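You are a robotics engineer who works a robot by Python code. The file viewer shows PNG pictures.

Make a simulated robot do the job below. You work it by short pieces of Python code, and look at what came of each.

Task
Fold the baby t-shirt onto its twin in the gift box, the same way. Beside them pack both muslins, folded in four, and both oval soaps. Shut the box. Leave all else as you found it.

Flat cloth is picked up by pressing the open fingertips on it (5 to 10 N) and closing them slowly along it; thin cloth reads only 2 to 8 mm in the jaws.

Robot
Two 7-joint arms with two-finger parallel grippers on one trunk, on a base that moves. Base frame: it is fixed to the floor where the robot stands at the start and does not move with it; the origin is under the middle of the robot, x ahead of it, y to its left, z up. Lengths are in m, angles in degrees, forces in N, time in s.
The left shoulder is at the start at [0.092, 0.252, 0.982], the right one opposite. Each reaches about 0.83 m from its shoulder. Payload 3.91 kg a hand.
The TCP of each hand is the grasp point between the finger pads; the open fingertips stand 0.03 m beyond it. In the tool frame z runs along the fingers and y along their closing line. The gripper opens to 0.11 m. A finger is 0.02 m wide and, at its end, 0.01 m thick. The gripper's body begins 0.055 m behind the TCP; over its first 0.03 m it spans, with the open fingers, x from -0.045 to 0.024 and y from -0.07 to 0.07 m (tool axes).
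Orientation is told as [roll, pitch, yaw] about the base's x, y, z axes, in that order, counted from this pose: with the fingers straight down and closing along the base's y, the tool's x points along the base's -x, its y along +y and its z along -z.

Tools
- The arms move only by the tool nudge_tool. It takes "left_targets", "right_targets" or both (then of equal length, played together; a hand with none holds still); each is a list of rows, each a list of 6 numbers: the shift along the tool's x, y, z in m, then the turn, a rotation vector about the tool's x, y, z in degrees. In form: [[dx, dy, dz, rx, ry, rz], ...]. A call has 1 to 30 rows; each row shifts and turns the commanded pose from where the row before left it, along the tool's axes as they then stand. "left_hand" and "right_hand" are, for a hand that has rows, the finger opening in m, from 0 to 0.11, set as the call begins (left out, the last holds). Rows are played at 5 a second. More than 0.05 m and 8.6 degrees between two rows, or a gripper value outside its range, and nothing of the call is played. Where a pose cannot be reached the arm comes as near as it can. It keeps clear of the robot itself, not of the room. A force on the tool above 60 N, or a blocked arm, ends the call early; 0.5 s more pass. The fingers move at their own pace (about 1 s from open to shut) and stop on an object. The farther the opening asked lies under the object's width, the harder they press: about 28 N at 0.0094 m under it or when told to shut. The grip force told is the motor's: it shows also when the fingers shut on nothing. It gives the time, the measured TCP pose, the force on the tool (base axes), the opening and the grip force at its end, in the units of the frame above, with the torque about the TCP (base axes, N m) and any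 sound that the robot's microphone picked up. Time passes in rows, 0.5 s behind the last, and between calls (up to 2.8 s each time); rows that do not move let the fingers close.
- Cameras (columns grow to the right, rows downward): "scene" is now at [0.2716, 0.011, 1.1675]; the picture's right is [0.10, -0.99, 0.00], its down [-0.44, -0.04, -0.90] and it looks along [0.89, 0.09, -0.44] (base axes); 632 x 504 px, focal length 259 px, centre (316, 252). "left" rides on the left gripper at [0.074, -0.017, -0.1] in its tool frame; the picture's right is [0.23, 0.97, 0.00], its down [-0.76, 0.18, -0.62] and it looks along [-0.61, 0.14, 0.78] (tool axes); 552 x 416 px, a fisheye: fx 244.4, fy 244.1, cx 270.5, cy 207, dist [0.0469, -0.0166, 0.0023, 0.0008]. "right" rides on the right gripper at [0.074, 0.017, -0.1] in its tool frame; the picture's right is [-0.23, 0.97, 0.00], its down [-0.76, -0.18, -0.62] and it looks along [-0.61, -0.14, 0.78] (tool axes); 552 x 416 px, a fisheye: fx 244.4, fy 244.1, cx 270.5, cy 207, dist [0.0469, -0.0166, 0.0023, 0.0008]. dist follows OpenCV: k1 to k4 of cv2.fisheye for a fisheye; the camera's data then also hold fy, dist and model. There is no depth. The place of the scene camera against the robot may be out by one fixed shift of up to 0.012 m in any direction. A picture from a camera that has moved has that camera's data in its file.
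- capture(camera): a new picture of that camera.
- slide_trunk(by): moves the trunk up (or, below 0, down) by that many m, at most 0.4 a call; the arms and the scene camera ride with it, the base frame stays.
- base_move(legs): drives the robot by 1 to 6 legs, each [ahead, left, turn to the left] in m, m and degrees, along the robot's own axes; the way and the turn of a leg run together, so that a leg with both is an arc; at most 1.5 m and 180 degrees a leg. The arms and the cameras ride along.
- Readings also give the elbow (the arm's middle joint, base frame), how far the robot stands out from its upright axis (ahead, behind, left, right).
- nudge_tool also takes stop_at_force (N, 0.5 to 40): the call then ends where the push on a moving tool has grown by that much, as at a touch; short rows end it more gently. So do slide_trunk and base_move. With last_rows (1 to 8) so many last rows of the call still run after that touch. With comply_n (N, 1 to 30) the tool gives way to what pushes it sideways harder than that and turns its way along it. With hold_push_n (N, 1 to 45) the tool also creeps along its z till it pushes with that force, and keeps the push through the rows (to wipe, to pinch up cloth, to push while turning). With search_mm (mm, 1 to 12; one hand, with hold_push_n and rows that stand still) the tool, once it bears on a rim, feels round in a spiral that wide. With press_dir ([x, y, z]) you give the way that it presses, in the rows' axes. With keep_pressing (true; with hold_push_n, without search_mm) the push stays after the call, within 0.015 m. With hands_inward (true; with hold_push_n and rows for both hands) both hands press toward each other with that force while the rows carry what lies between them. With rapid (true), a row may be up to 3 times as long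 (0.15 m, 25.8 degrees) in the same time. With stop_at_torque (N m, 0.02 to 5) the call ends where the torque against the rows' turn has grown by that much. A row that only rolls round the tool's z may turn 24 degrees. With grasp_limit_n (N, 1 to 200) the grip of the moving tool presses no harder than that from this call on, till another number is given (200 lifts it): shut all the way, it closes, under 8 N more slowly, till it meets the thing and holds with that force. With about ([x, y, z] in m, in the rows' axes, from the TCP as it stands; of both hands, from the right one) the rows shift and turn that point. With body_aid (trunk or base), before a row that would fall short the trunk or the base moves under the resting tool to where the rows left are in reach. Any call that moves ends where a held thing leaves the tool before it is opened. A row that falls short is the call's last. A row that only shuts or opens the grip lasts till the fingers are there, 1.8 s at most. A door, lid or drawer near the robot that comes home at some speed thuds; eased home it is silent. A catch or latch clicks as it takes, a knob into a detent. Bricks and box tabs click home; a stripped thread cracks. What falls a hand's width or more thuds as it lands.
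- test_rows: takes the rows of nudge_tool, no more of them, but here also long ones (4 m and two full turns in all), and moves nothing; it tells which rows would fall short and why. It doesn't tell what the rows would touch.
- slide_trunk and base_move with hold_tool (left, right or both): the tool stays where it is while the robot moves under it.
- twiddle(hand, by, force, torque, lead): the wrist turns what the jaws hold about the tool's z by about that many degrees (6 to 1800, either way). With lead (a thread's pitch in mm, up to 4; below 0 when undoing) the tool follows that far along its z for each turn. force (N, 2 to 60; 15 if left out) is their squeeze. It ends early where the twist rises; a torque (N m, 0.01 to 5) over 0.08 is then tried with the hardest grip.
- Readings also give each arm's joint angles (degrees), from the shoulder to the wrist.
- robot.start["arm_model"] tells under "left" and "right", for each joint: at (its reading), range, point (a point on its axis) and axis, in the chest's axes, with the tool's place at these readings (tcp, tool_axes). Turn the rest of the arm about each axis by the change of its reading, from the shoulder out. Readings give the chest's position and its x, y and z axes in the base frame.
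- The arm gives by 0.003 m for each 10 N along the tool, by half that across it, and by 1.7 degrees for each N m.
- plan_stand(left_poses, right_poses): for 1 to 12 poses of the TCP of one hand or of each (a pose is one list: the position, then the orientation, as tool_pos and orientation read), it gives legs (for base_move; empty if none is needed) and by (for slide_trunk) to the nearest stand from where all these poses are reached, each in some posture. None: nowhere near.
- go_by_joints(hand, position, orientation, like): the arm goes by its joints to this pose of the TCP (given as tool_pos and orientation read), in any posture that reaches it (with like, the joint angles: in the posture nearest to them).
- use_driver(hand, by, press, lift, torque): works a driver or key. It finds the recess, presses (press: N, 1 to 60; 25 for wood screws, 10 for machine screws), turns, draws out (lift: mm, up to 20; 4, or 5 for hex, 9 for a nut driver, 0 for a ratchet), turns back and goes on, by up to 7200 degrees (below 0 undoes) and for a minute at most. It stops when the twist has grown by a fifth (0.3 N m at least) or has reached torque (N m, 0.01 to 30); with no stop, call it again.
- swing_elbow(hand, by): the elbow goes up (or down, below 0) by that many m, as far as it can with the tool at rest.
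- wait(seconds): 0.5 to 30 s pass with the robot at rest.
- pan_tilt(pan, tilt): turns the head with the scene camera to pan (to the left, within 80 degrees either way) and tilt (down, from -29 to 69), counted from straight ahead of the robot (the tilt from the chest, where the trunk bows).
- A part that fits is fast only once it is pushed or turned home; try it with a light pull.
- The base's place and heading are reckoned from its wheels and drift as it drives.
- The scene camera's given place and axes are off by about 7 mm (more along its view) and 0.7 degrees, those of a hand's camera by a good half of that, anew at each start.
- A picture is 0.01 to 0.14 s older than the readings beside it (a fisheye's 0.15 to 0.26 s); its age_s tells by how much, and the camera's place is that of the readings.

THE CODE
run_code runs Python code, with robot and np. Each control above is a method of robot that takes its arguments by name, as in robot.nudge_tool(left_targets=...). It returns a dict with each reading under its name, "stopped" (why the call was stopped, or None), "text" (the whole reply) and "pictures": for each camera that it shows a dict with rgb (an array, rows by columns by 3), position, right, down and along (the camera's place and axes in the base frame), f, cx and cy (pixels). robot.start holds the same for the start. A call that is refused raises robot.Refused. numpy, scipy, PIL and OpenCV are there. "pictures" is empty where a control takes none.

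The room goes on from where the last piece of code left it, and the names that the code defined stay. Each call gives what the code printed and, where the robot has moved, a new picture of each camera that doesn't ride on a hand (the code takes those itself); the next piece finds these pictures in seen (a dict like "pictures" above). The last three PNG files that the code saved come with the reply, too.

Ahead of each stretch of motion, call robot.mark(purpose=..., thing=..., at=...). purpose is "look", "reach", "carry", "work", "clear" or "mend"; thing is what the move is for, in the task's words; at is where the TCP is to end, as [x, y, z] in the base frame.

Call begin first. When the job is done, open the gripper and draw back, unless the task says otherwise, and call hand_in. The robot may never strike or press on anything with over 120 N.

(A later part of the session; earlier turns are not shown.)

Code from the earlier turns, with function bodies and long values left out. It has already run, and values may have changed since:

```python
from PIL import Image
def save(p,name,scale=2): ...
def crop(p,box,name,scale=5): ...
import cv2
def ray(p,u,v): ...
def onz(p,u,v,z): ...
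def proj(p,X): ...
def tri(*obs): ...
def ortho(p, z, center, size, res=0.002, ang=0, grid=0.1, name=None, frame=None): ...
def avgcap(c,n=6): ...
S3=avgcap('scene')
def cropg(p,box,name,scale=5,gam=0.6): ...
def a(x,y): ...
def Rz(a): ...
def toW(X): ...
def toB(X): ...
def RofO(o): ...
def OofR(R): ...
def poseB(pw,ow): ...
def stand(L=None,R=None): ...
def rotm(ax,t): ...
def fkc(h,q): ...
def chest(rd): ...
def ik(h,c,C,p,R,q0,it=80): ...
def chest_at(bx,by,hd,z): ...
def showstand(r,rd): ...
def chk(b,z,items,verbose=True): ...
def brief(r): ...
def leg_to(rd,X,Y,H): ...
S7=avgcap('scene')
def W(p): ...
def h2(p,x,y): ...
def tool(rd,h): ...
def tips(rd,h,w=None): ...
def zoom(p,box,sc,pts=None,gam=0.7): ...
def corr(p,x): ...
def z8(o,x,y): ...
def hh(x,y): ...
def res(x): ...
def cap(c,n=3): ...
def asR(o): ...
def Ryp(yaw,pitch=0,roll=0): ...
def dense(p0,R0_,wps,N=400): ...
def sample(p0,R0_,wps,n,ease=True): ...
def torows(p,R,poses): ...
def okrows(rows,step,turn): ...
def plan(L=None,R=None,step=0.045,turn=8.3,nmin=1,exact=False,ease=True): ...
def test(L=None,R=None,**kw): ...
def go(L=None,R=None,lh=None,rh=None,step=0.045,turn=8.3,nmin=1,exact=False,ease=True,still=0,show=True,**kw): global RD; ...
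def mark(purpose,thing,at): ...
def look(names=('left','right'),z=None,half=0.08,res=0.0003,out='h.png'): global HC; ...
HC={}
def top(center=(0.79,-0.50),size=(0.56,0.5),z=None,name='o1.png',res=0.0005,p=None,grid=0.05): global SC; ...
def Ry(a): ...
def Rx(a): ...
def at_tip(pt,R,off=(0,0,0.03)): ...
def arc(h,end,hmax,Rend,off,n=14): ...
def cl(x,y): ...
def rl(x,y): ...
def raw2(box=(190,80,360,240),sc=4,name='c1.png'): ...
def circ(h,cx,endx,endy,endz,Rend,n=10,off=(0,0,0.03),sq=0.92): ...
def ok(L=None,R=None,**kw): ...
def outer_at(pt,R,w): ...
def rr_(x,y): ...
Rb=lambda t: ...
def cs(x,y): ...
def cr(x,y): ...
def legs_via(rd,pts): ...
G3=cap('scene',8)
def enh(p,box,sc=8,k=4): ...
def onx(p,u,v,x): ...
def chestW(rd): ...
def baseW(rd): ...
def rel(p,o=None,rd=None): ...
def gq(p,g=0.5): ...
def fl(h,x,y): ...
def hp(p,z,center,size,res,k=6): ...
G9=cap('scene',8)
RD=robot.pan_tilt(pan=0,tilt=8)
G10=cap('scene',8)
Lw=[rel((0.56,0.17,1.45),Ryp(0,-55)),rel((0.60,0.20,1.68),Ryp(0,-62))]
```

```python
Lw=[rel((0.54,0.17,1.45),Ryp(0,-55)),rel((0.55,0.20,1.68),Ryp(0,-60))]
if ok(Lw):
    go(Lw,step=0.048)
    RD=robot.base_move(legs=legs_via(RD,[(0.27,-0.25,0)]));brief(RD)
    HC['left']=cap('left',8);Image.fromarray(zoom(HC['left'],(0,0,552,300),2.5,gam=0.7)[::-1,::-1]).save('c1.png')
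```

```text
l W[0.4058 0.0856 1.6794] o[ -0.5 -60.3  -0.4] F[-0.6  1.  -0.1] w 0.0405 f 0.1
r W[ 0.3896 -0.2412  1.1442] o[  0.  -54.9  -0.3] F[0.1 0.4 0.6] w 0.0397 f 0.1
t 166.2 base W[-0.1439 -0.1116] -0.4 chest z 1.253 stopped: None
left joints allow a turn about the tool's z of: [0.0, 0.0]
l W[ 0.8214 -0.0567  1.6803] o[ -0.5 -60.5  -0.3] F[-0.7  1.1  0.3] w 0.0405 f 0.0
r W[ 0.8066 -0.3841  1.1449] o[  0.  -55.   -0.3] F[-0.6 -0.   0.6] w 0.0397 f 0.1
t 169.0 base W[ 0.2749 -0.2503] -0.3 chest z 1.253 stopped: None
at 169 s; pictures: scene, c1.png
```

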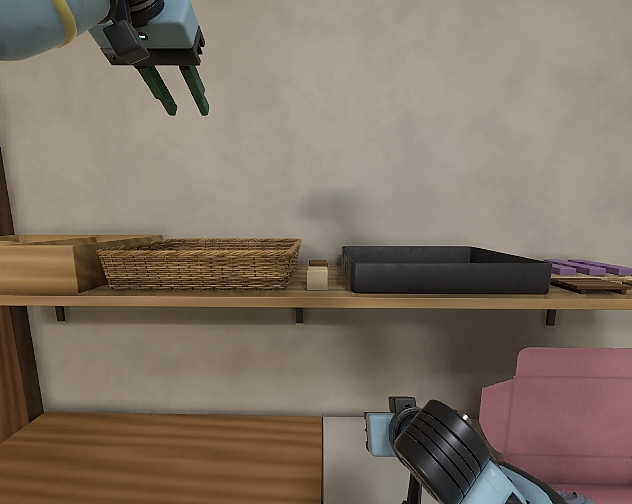

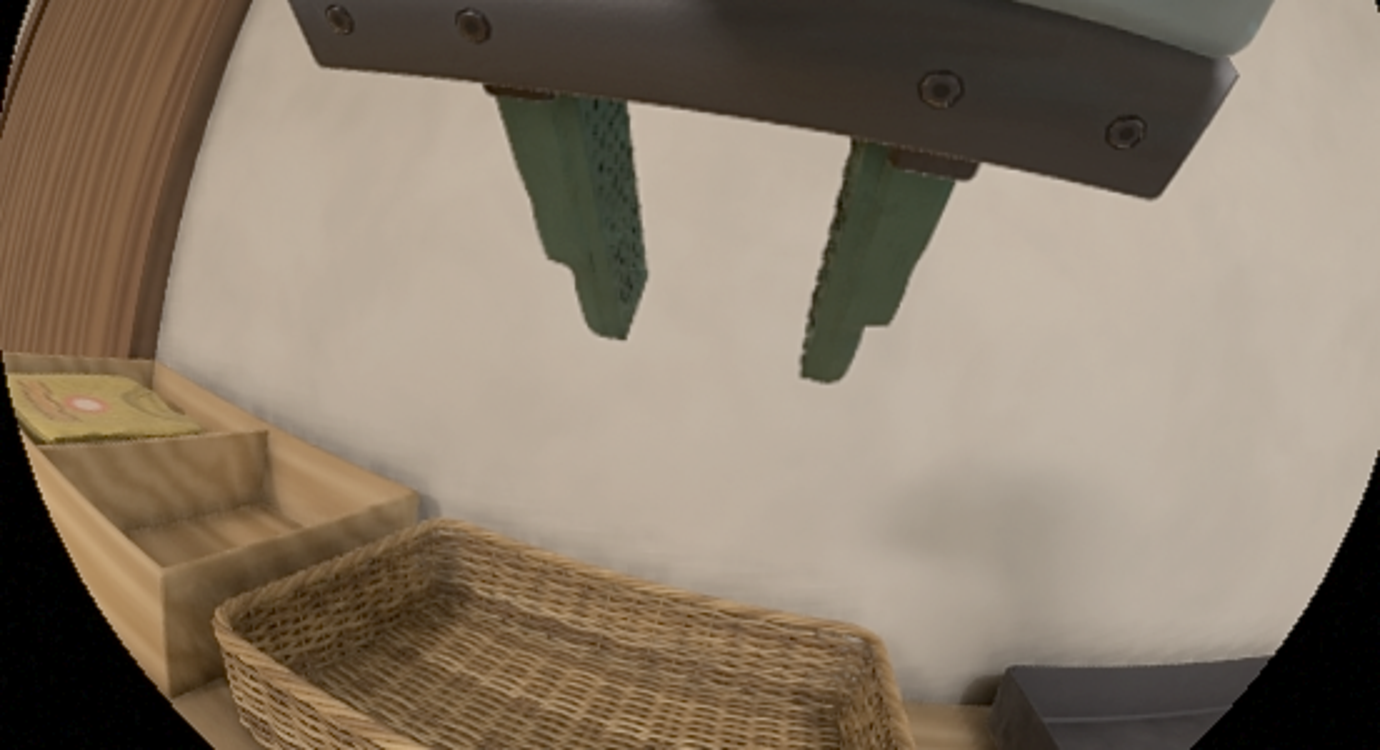

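```python
mark("look","muslins",(-0.08,-0.92,0.93))
RD=robot.base_move(legs=legs_via(RD,[(0.08,-0.30,-30),(-0.17,-0.45,-90)]));brief(RD)
Lw=[rel((0.50,0.17,1.42),Ryp(0,-35)),rel((0.50,0.12,1.19),Ryp(0,-5))];Rw=[rel((0.50,-0.20,1.19),Ryp(0,-5))]
if ok(Lw,Rw):
    go(Lw,Rw,step=0.048)
    RD=robot.slide_trunk(by=-0.21);brief(RD)
    RD=robot.pan_tilt(pan=0,tilt=55)
    SC=cap('scene',8);save(SC,'s.png')
    HC['left']=cap('left',8);HC['right']=cap('right',8);save(HC['left'],'l.png');save(HC['right'],'r.png')
```

```text
l W[ 0.0259 -1.0029  1.68  ] o[ -0.4 -60.4 -89.5] F[0.9 0.8 0. ] w 0.0405 f 0.0
r W[-0.3009 -0.9927  1.144 ] o[  0.1 -54.9 -89.4] F[0.1 0.3 0.6] w 0.0397 f 0.1
t 173.6 base W[-0.1784 -0.4573] -89.3 chest z 1.252 stopped: None
l W[-0.0515 -0.9558  1.1903] o[  0.1  -5.1 -89. ] F[ 0.5 -0.   0.2] w 0.0405 f 0.0
r W[-0.371  -0.9597  1.1899] o[  0.   -5.2 -89.3] F[0.7 0.4 0. ] w 0.0397 f 0.1
t 177.3 base W[-0.1781 -0.4574] -89.3 chest z 1.253 stopped: None
left joints allow a turn about the tool's z of: [230.0, -110.0]
right joints allow a turn about the tool's z of: [110.0, -220.0]
l W[-0.0511 -0.9554  0.9809] o[  0.   -4.9 -89.2] F[0.5 0.1 0.2] w 0.0405 f 0.0
r W[-0.3701 -0.9603  0.9812] o[  0.1  -4.9 -89.3] F[-0.1  0.2 -0.2] w 0.0397 f 0.0
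t 180.5 base W[-0.1782 -0.4573] -89.3 chest z 1.042 stopped: None
at 182 s; pictures: scene, s.png, l.png, r.png
```

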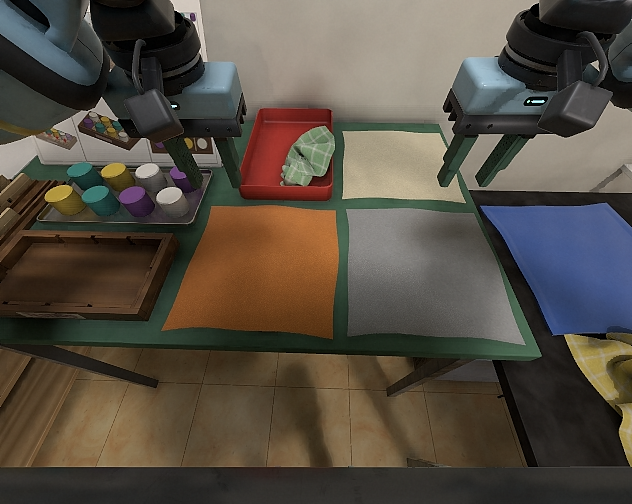

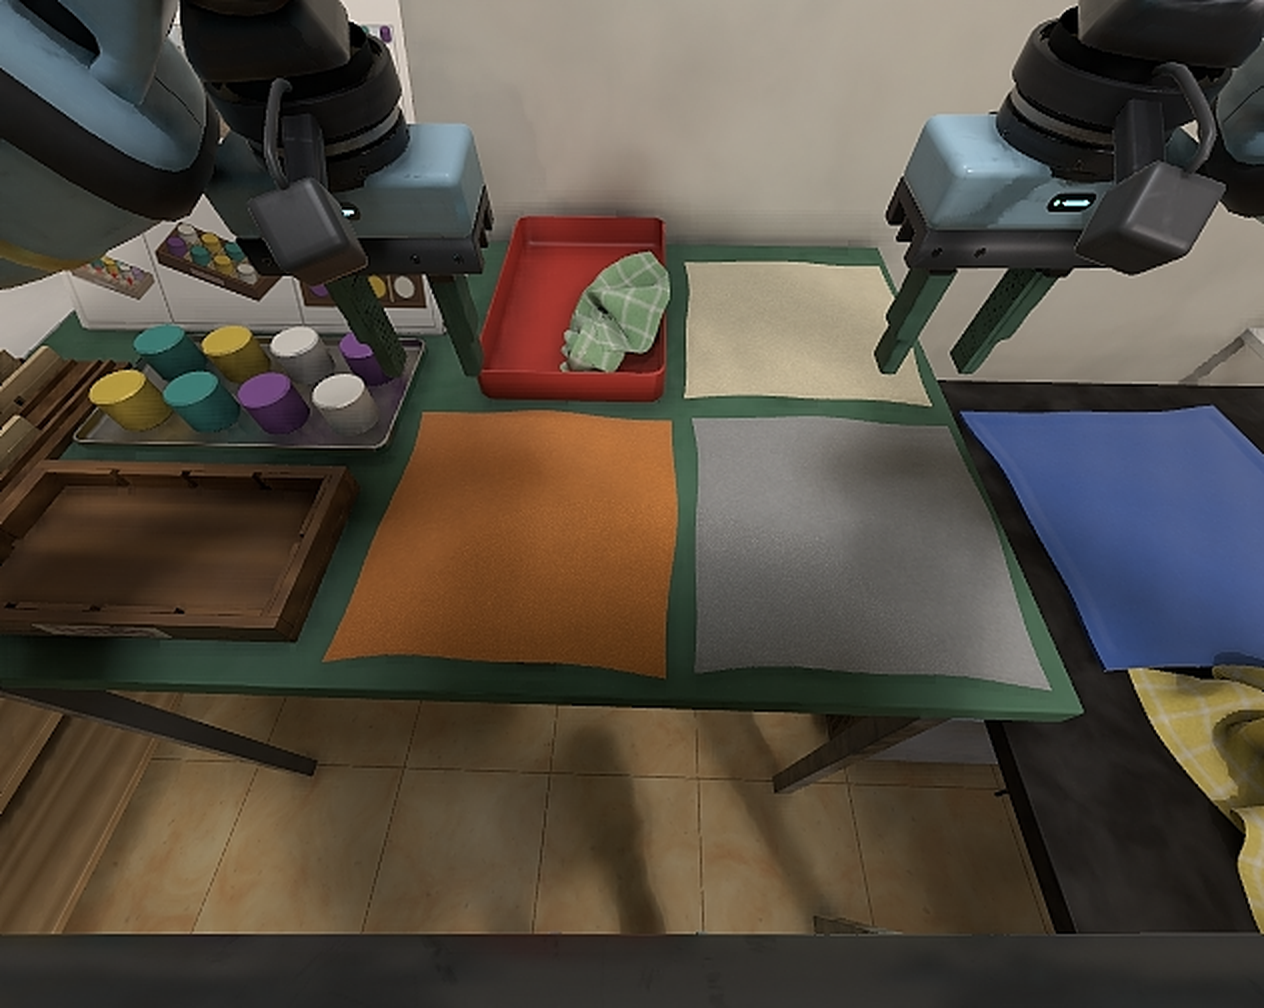

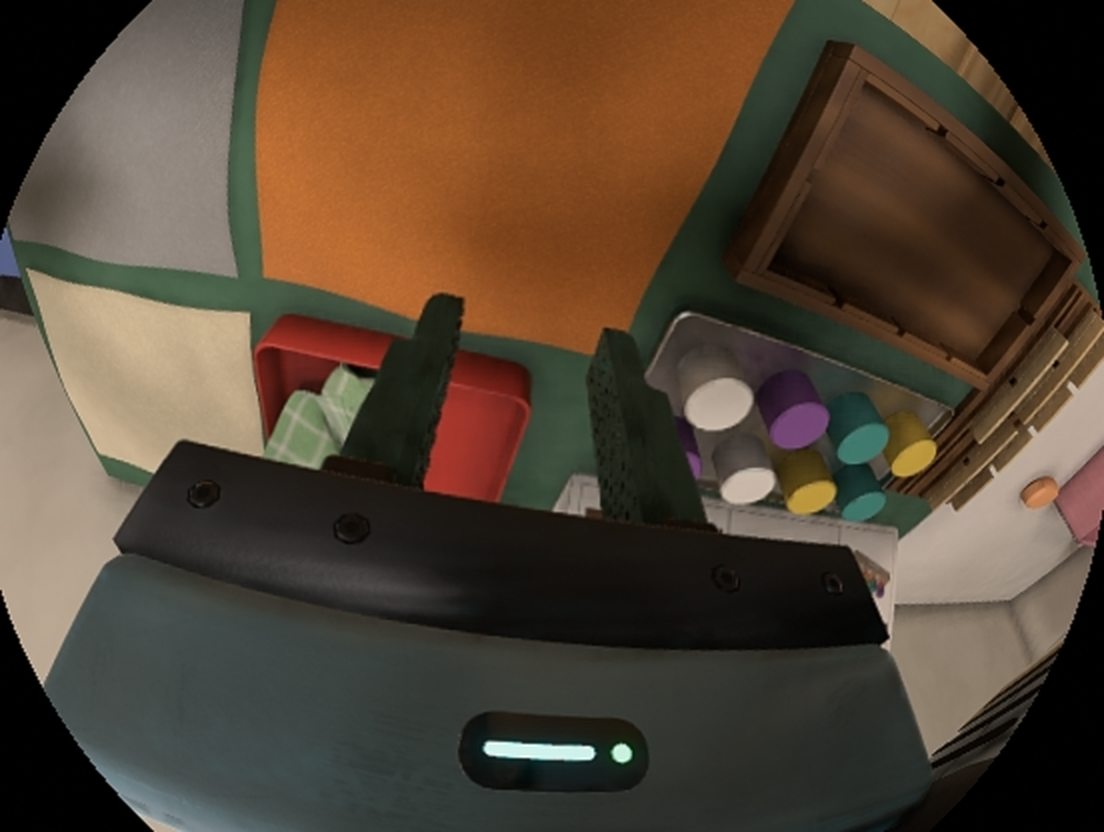

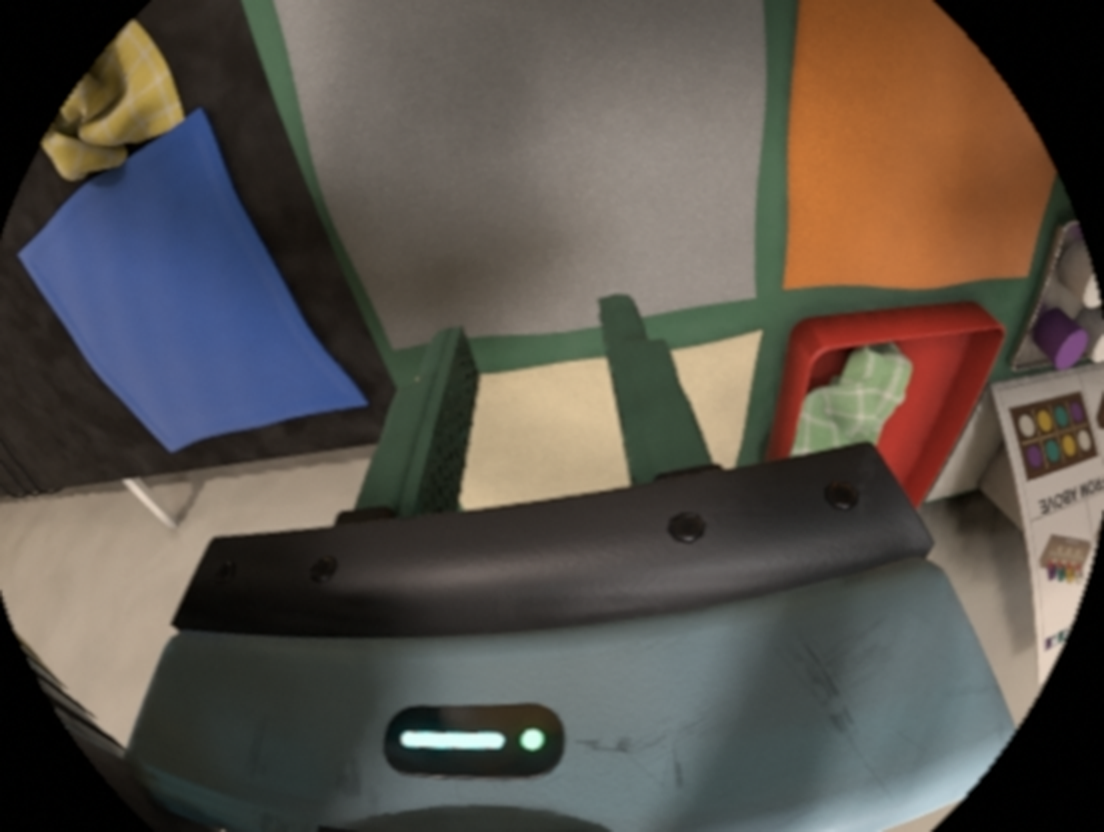

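```python
Lw=[((-0.15,-1.0,0.94),Ryp(-90,-5)),((-0.225,-1.06,0.85),Ryp(-90,0))];Rw=[((-0.44,-0.96,0.98),Ryp(-90,-5))]
if ok(Lw,Rw):
    go(Lw,Rw,lh=0.09)
    HC['left']=cap('left',16);Image.fromarray(zoom(HC['left'],(60,0,500,270),3,gam=0.8)).save('l.png')
    im=ortho(HC['left'],0.803,(-0.2,-1.06),(0.26,0.2),res=0.00025,ang=-90,grid=0).astype(float).mean(2)+1
    a=im/cv2.GaussianBlur(im,(0,0),14);Image.fromarray(np.clip(128+(a-1)*128*10,0,255).astype(np.uint8)).save('o1.png')
```

```text
l W[-0.2246 -1.0599  0.8498] o[  0.2  -0.1 -90.1] F[ 0.  -0.3  0. ] w 0.0904 f 0.0
r W[-0.44   -0.9601  0.9804] o[  0.1  -4.9 -89.7] F[ 0.8  0.1 -0.1] w 0.0397 f 0.1
t 183.9 base W[-0.1782 -0.4573] -89.3 chest z 1.042 stopped: None
left joints allow a turn about the tool's z of: [220.0, -110.0]
right joints allow a turn about the tool's z of: [110.0, -230.0]
at 184 s; pictures: scene, l.png, o1.png
```

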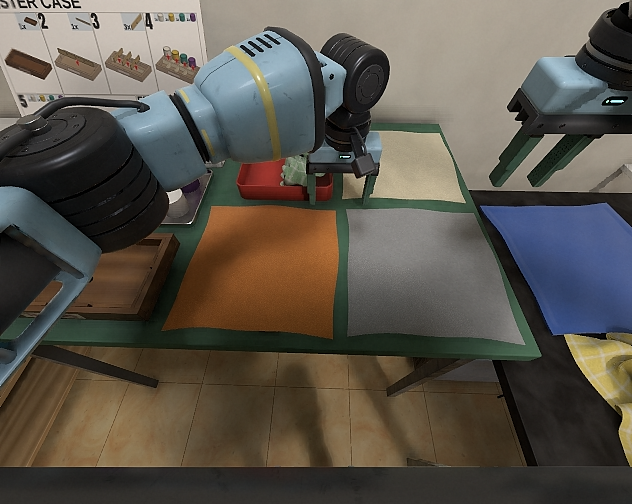

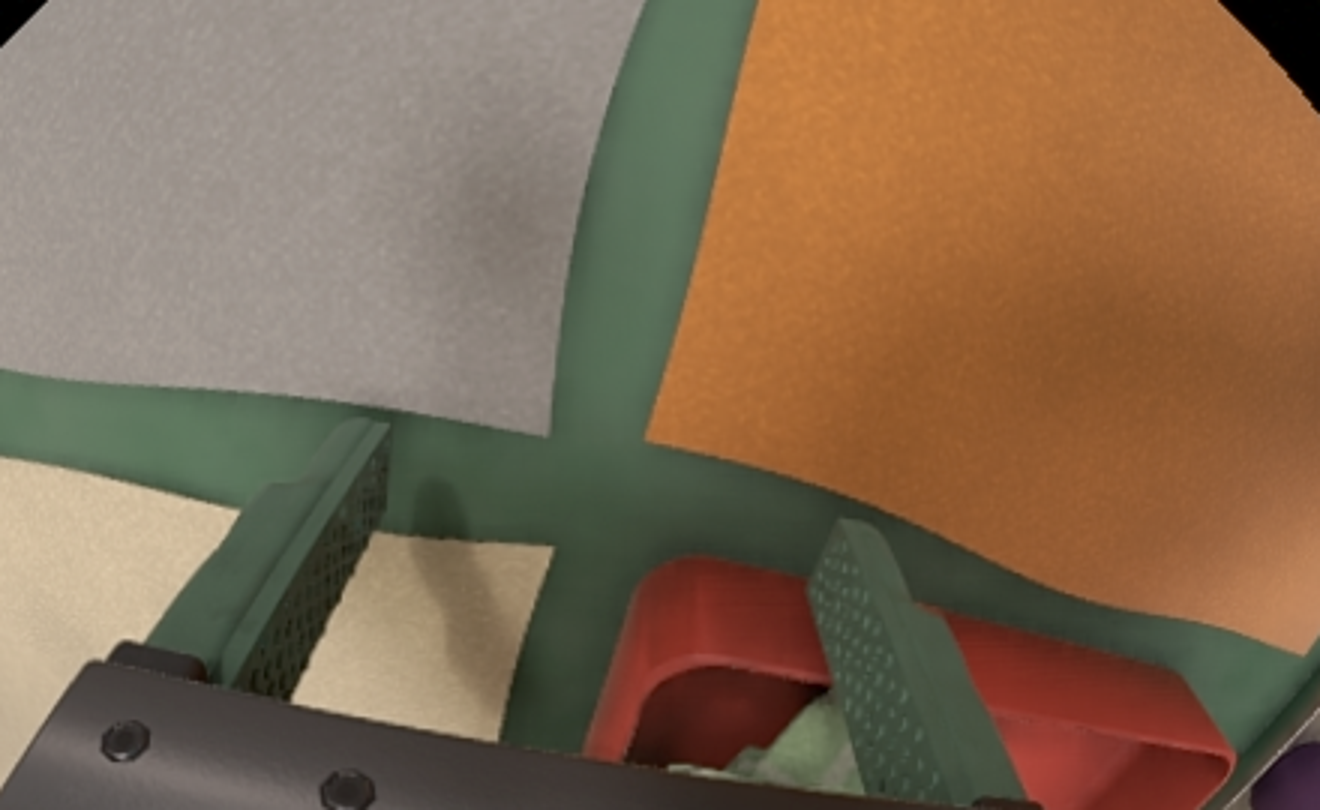

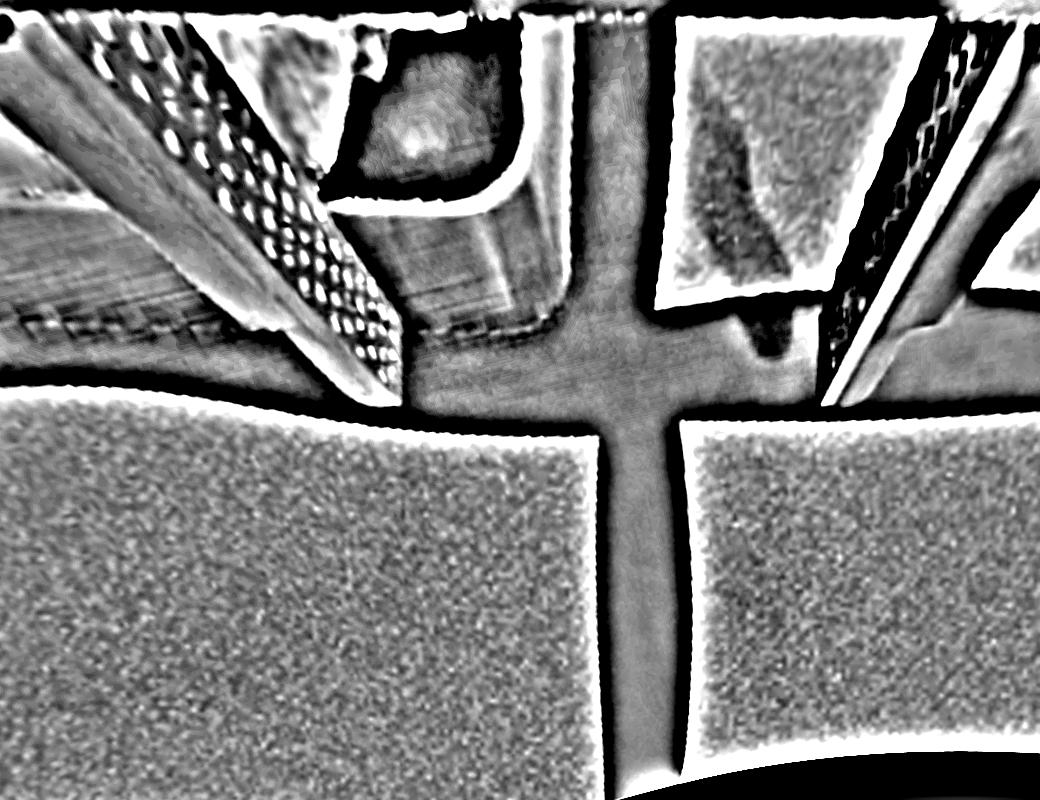

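```python
mark("look","muslins",(-0.12,-1.24,0.93))
Lw=[((-0.19,-1.10,0.93),Ryp(-90,0)),((-0.125,-1.235,0.93),Ryp(-90,-12))];Rw=[((-0.58,-0.86,0.93),Ryp(-120,0)),((-0.68,-0.79,0.84),Ryp(-140,0))]
if ok(Lw,Rw):
    go(Lw,Rw,lh=0.11,rh=0.11)
    HC['left']=cap('left',16);Image.fromarray(zoom(HC['left'],(60,0,500,270),3,gam=0.7)).save('l.png')
    HC['right']=cap('right',16);Image.fromarray(zoom(HC['right'],(40,0,520,280),2.8,gam=0.7)).save('r.png')
```

```text
left hand would fall short: row 6, 7, 8, 9, 10 (row 6: the arm would meet the robot's body; short by 0.008 m and 1.0 degrees; no clear posture reaches the last pose from here; it does with the base 0.1 m ahead and 0.0 to the left; with body_aid the robot looks for a place from which the rows are in reach)
at 184 s; pictures: scene
```

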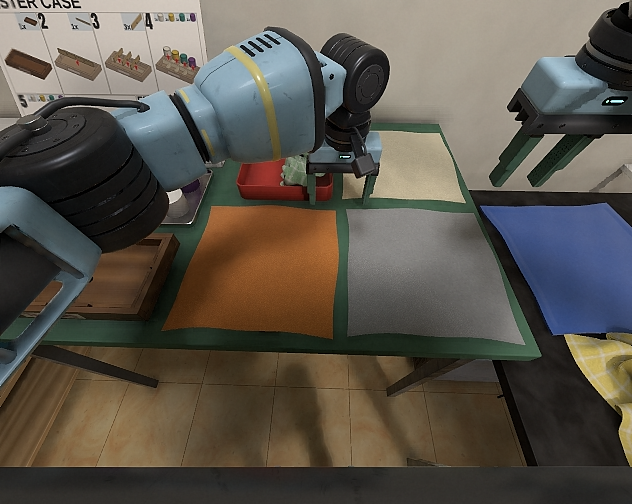

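```python
brief(RD)
import inspect
ps=cap('scene',4)
save(ps,'s.png')
pl=cap('left',4); save(pl,'l.png')
pr=cap('right',4); save(pr,'r.png')
print(robot.start.keys())
print(robot.start.get('text','')[:3000])
```

```text
l W[-0.2246 -1.0599  0.8498] o[  0.2  -0.1 -90.1] F[ 0.  -0.3  0. ] w 0.0904 f 0.0
r W[-0.44   -0.9601  0.9804] o[  0.1  -4.9 -89.7] F[ 0.8  0.1 -0.1] w 0.0397 f 0.1
t 183.9 base W[-0.1782 -0.4573] -89.3 chest z 1.042 stopped: None
left joints allow a turn about the tool's z of: [220.0, -110.0]
right joints allow a turn about the tool's z of: [110.0, -230.0]
<lambda> (t)
dict_keys(['stopped', 'text', 'clock', 'left_tool_pos', 'left_orientation', 'left_wrist_force', 'left_moment', 'left_grip_width', 'left_finger_force', 'left_joint angles', 'left_elbow', 'right_tool_pos', 'right_orientation', 'right_wrist_force', 'right_moment', 'right_grip_width', 'right_finger_force', 'right_joint angles', 'right_elbow', 'trunk travel left (down, up)', 'robot x, y, heading', 'stands out', 'chest position', 'chest axes', 'head pan, tilt', 'pictures', 'arm_model'])
clock: 0.0
left_tool_pos: [0.5093, 0.1422, 1.0454]
left_orientation: [-0.2, 0.2, -0.1]
left_wrist_force: [0.0, 0.0, 0.0]
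left_moment: [0.0, 0.0, 0.0]
left_grip_width: 0.11
left_finger_force: 0.0
left_joint angles: [158.6, 29.5, -91.0, 88.3, 118.2, -104.9, 62.3]
left_elbow: [0.35, 0.39, 1.1419]
right_tool_pos: [0.4886, -0.291, 0.9526]
right_orientation: [-0.2, -0.4, -0.2]
right_wrist_force: [0.0, 0.0, 0.0]
right_moment: [0.0, 0.0, 0.0]
right_grip_width: 0.11
right_finger_force: 0.2
right_joint angles: [152.9, 55.8, -95.3, 107.1, 108.6, -101.2, 52.6]
right_elbow: [0.283, -0.5111, 1.073]
trunk travel left (down, up): [-0.24, 0.274]
robot x, y, heading: [0.0032, -0.0016, -0.2]
stands out: [0.56, 0.32, 0.46, 0.58]
chest position: [0.0755, 0.0, 0.9937]
chest axes: [[0.8015, 0.0, -0.5979], [0.0, 1.0, 0.0], [0.5979, 0.0, 0.8015]]
head pan, tilt: [5.7, 26.0]
at 184 s; pictures: s.png, l.png, r.png
```

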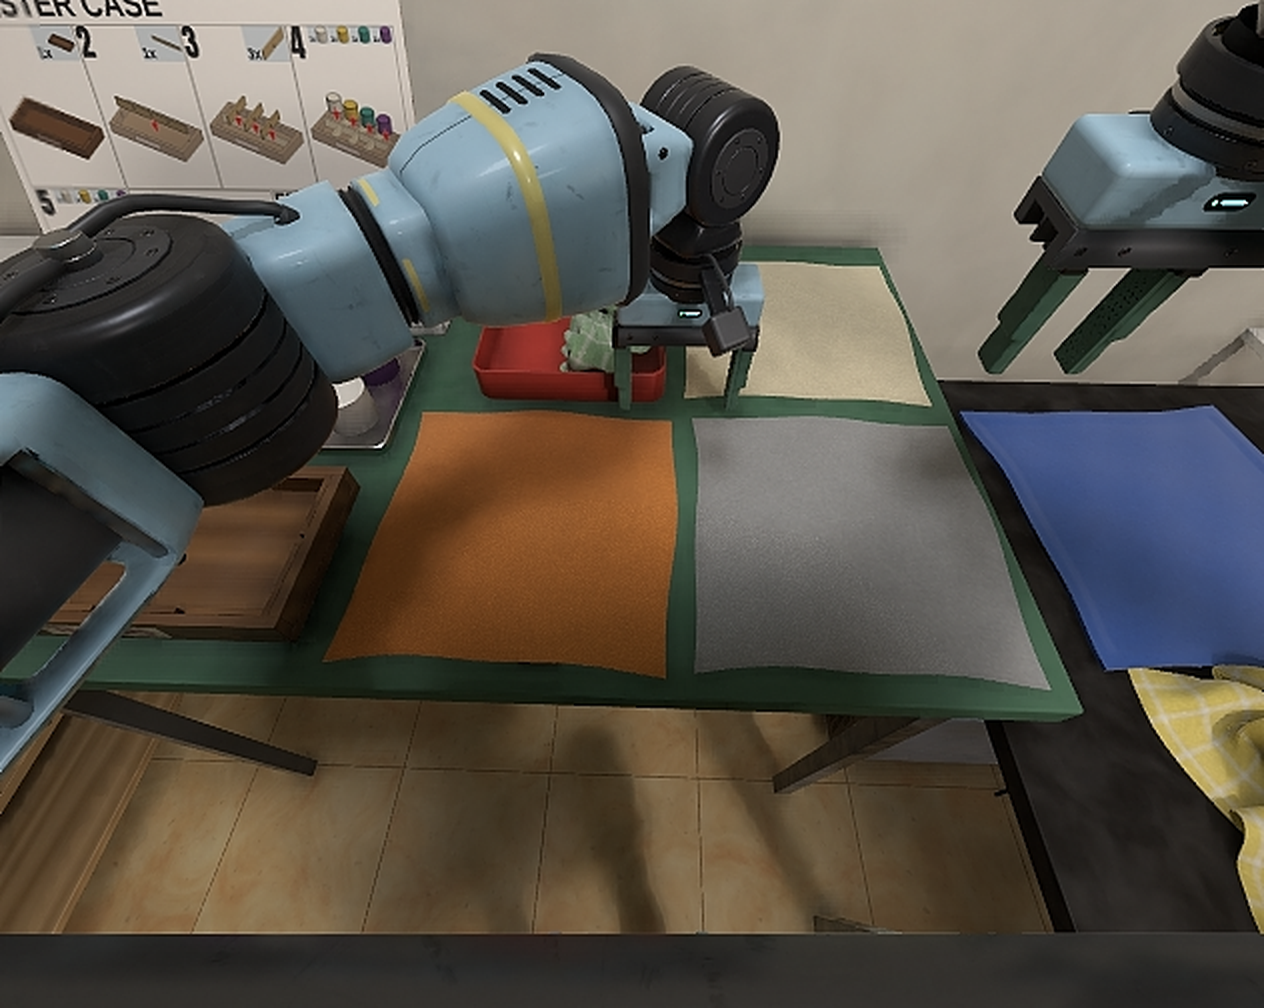

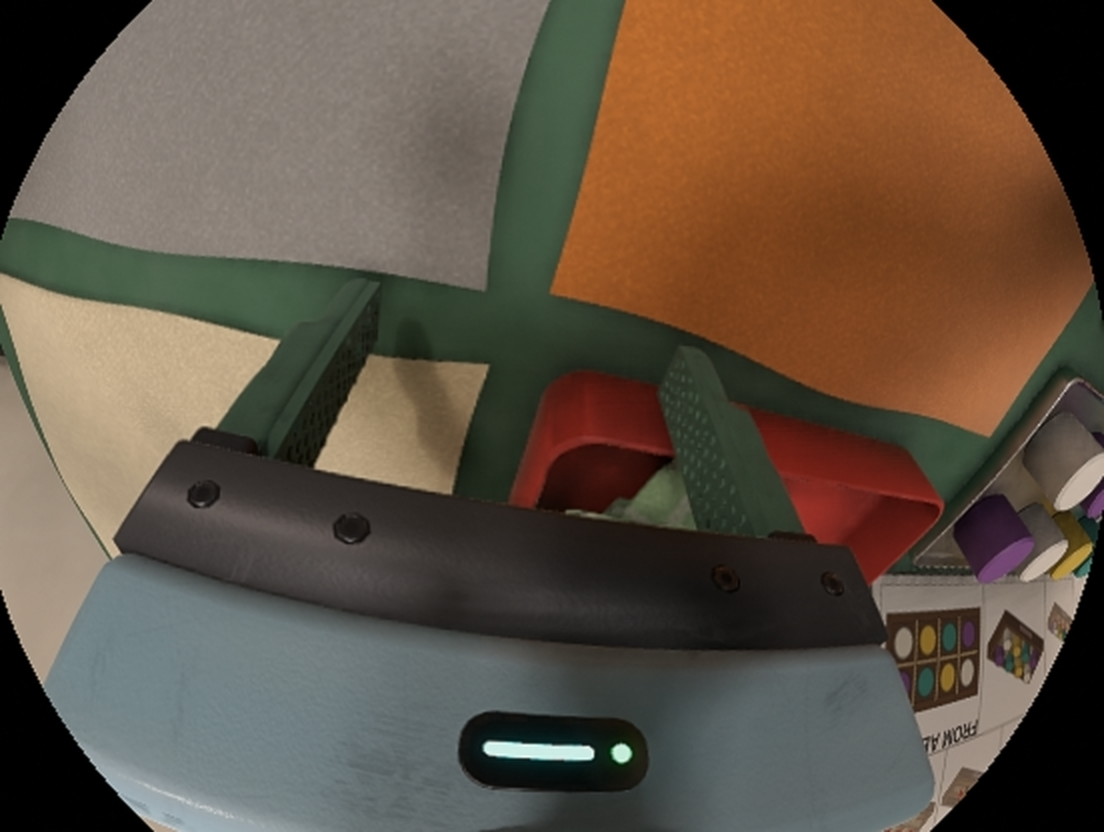

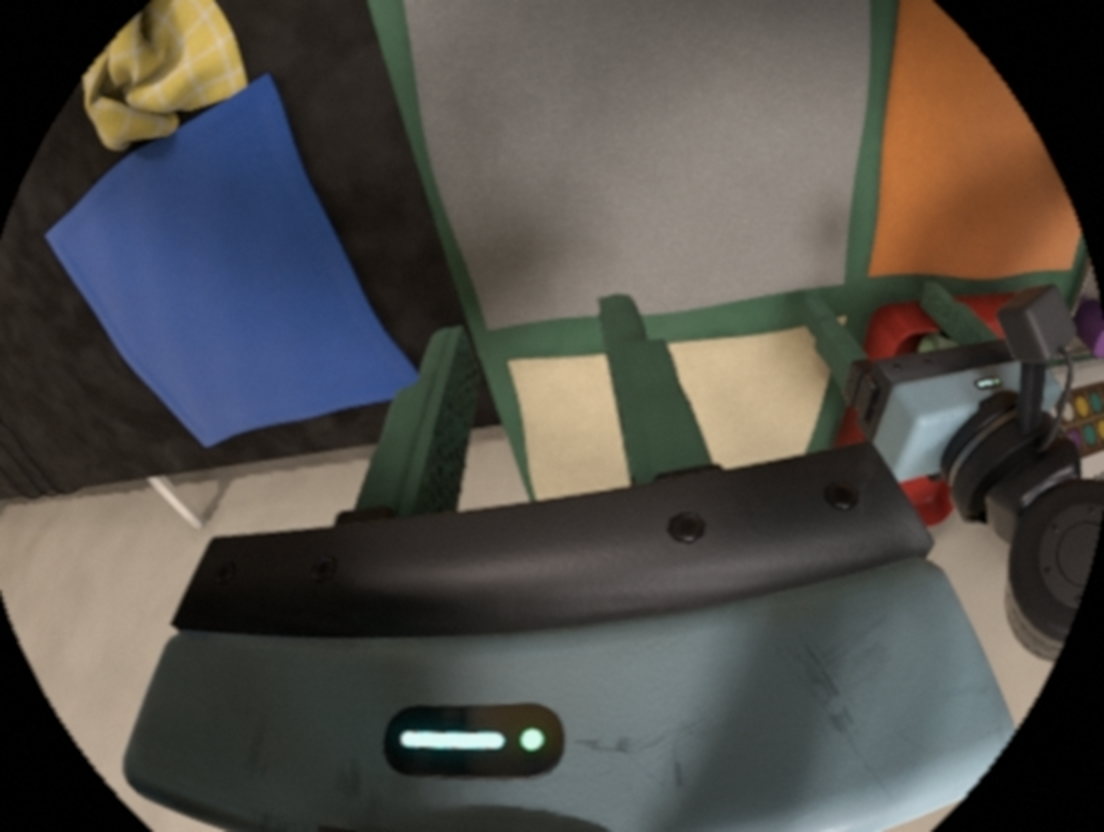

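```python
from PIL import Image
import os,glob
print(robot.start['pictures'].keys())
Image.fromarray(robot.start['pictures']['scene']['rgb']).resize((1264,1008),Image.LANCZOS).save('s0.png')
pics={}
def isp(x): return isinstance(x,dict) and 'rgb' in x
for k,v in list(globals().items()):
    if isp(v): pics[k]=v
    elif isinstance(v,dict):
        try:
            for kk,vv in v.items():
                if isp(vv): pics[f'{k}[{kk!r}]']=vv
        except Exception as e: pass
    elif isinstance(v,list):
        for i,vv in enumerate(v[:50]):
            if isp(vv): pics[f'{k}[{i}]']=vv
for k,v in pics.items():
    print(k,v['rgb'].shape,np.round(v['position'],2),np.round(v['along'],2))
print(glob.glob('*.png'))
```

```text
dict_keys(['scene', 'right', 'left'])
seen['scene'] (504, 632, 3) [ 0.31 -0.64  1.17] [ 0.38 -0.43 -0.82]
P['scene'] (504, 632, 3) [0.27 0.01 1.17] [ 0.89  0.09 -0.44]
P['left'] (416, 552, 3) [0.44 0.13 1.15] [ 0.6   0.14 -0.78]
P['right'] (416, 552, 3) [ 0.41 -0.27  1.05] [ 0.61 -0.15 -0.78]
S1 (504, 632, 3) [ 0.21 -0.1   1.16] [ 0.36 -0.77 -0.53]
S2 (504, 632, 3) [0.2  0.1  1.16] [ 0.29  0.8  -0.53]
S3 (504, 632, 3) [ 0.15 -0.02  1.43] [ 0.81 -0.14 -0.57]
L3 (416, 552, 3) [0.44 0.12 1.4 ] [ 0.6   0.14 -0.78]
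R3 (416, 552, 3) [ 0.41 -0.27  1.3 ] [ 0.61 -0.15 -0.78]
S4 (504, 632, 3) [ 0.06 -0.1   1.43] [ 0.14 -0.81 -0.57]
S5 (504, 632, 3) [0.08 0.11 1.44] [ 0.28  0.86 -0.42]
S0 (504, 632, 3) [0.27 0.01 1.17] [ 0.89  0.09 -0.44]
q (504, 632, 3) [0.11 0.   1.01] [ 0.96 -0.13 -0.26]
S6 (504, 632, 3) [ 0.11 -0.    1.37] [ 0.36 -0.   -0.93]
S7 (504, 632, 3) [ 0.73 -0.05  1.18] [ 0.52  0.33 -0.79]
L7 (416, 552, 3) [0.8  0.19 1.21] [ 0.37  0.5  -0.79]
R7 (416, 552, 3) [ 1.04 -0.13  1.11] [ 0.56  0.29 -0.78]
s (504, 632, 3) [ 0.52 -0.51  1.19] [ 0.61 -0.08 -0.79]
l (416, 552, 3) [ 0.73 -0.38  1.21] [ 0.6   0.14 -0.79]
rr (416, 552, 3) [ 0.71 -0.77  1.11] [ 0.61 -0.14 -0.78]
raw['scene'] (504, 632, 3) [ 0.53 -0.51  1.18] [ 0.61 -0.08 -0.79]
raw['left'] (416, 552, 3) [ 0.73 -0.38  1.21] [ 0.6   0.14 -0.79]
raw['right'] (416, 552, 3) [ 0.71 -0.77  1.11] [ 0.61 -0.14 -0.78]
HC['left'] (416, 552, 3) [-0.24 -0.99  0.95] [ 0.15 -0.61 -0.78]
HC['right'] (416, 552, 3) [-0.35 -0.88  1.07] [-0.13 -0.67 -0.73]
SC (504, 632, 3) [-0.18 -0.69  1.18] [ 0.01 -0.57 -0.82]
pl (416, 552, 3) [-0.24 -0.99  0.95] [ 0.15 -0.61 -0.78]
pr (416, 552, 3) [-0.42 -0.88  1.07] [-0.13 -0.67 -0.73]
L2 (416, 552, 3) [ 0.79 -0.34  0.96] [ 0.14 -0.61 -0.78]
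R2 (416, 552, 3) [ 0.85 -0.69  0.96] [ 0.14  0.6  -0.79]
s4 (504, 632, 3) [-0.02 -0.12  1.43] [-0.42 -0.71 -0.57]
s3 (504, 632, 3) [ 0.1  -0.11  1.43] [ 0.52 -0.63 -0.57]
s1 (504, 632, 3) [ 0.09 -0.21  1.16] [-0.23 -0.82 -0.53]
G1 (504, 632, 3) [-0.08 -0.68  1.21] [-0.13 -0.69 -0.71]
G2 (504, 632, 3) [-0.16 -0.61  1.23] [-0.84 -0.21 -0.5 ]
G3 (504, 632, 3) [ 0.04 -0.61  1.22] [ 0.81 -0.14 -0.58]
G4 (504, 632, 3) [0.09 0.2  1.22] [ 0.81  0.13 -0.58]
G5 (504, 632, 3) [-0.01  0.29  1.25] [ 0.01  0.95 -0.31]
G6 (504, 632, 3) [0.11 0.   1.01] [ 0.96 -0.13 -0.26]
G7 (504, 632, 3) [ 0.13 -0.    0.95] [ 0.96 -0.13 -0.26]
G8 (504, 632, 3) [0.33 0.4  0.95] [ 0.97 -0.   -0.26]
G9 (504, 632, 3) [0.28 0.32 0.96] [ 0.57 -0.81 -0.18]
G10 (504, 632, 3) [-0.01 -0.11  1.5 ] [ 0.99 -0.01 -0.14]
ps (504, 632, 3) [-0.18 -0.69  1.18] [ 0.01 -0.57 -0.82]
pics["seen['scene']"] (504, 632, 3) [ 0.31 -0.64  1.17] [ 0.38 -0.43 -0.82]
['o3.png', 's3.png', 's5.png', 's0.png', 'r.png', 's6.png', 'raw.png', 's4.png', 'c2.png', 's.png', 'h.png', 'scene.png', 's2.png', 's1.png', 'o1.png', 'l.png', 'c1.png', 'c3.png', 'left.png', 'o2.png', 'right.png']
at 184 s; pictures: s0.png
```

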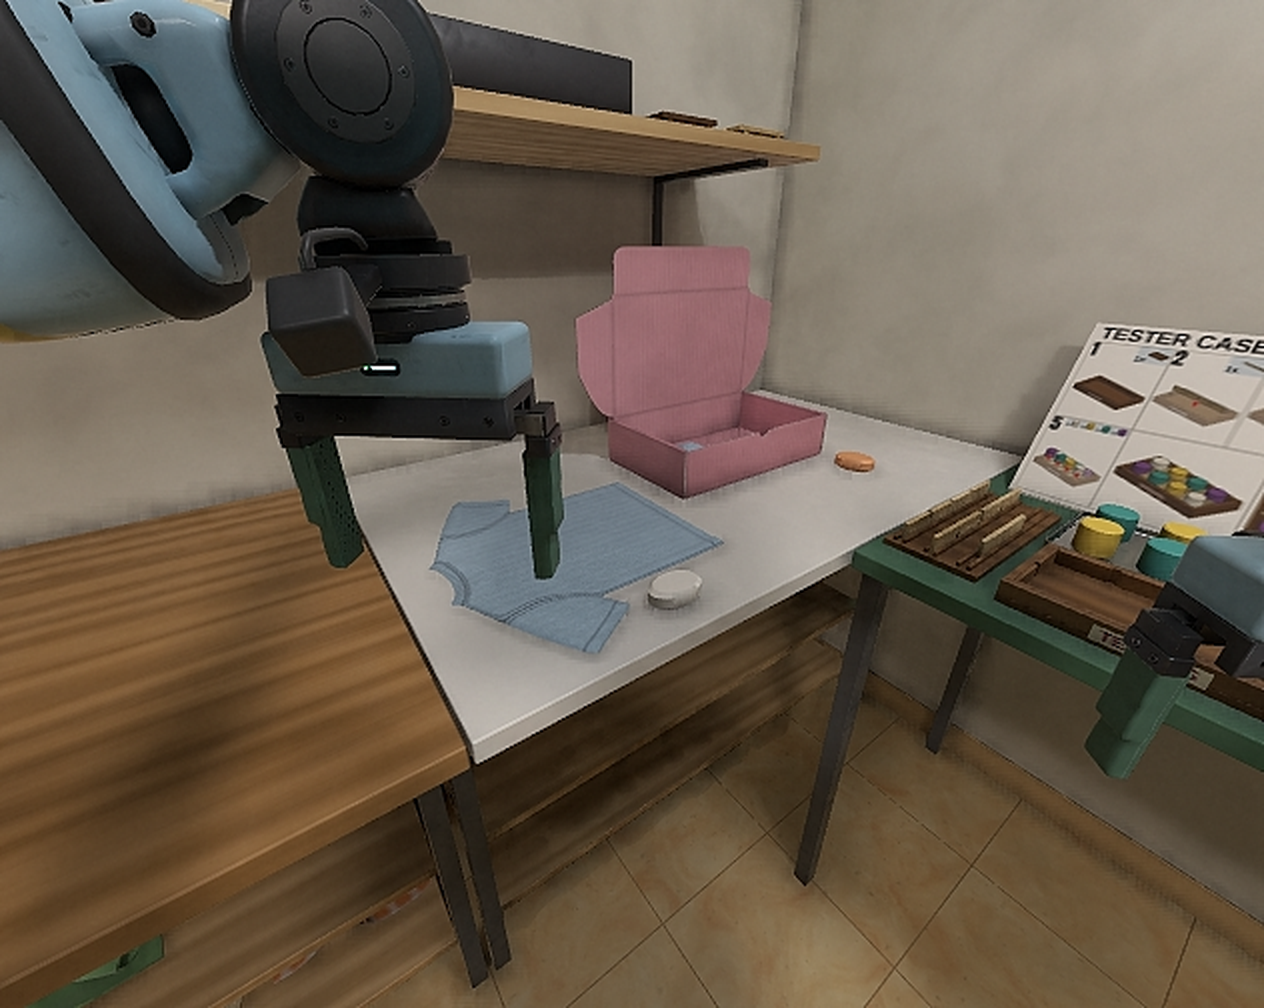

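```python
def enh(p,name,sc=2,lo=1,hi=99,box=None,gam=1.0):
    a=p['rgb'].astype(float)
    if box: a=a[box[1]:box[3],box[0]:box[2]]
    l,h=np.percentile(a,lo),np.percentile(a,hi)
    a=np.clip((a-l)/(h-l),0,1)**gam*255
    Image.fromarray(a.astype(np.uint8)).resize((int(a.shape[1]*sc),int(a.shape[0]*sc)),Image.LANCZOS).save(name)
enh(S7,'c1.png'); enh(G3,'c2.png'); enh(S3,'c3.png')
```

```text
at 184 s; pictures: c1.png, c2.png, c3.png
```

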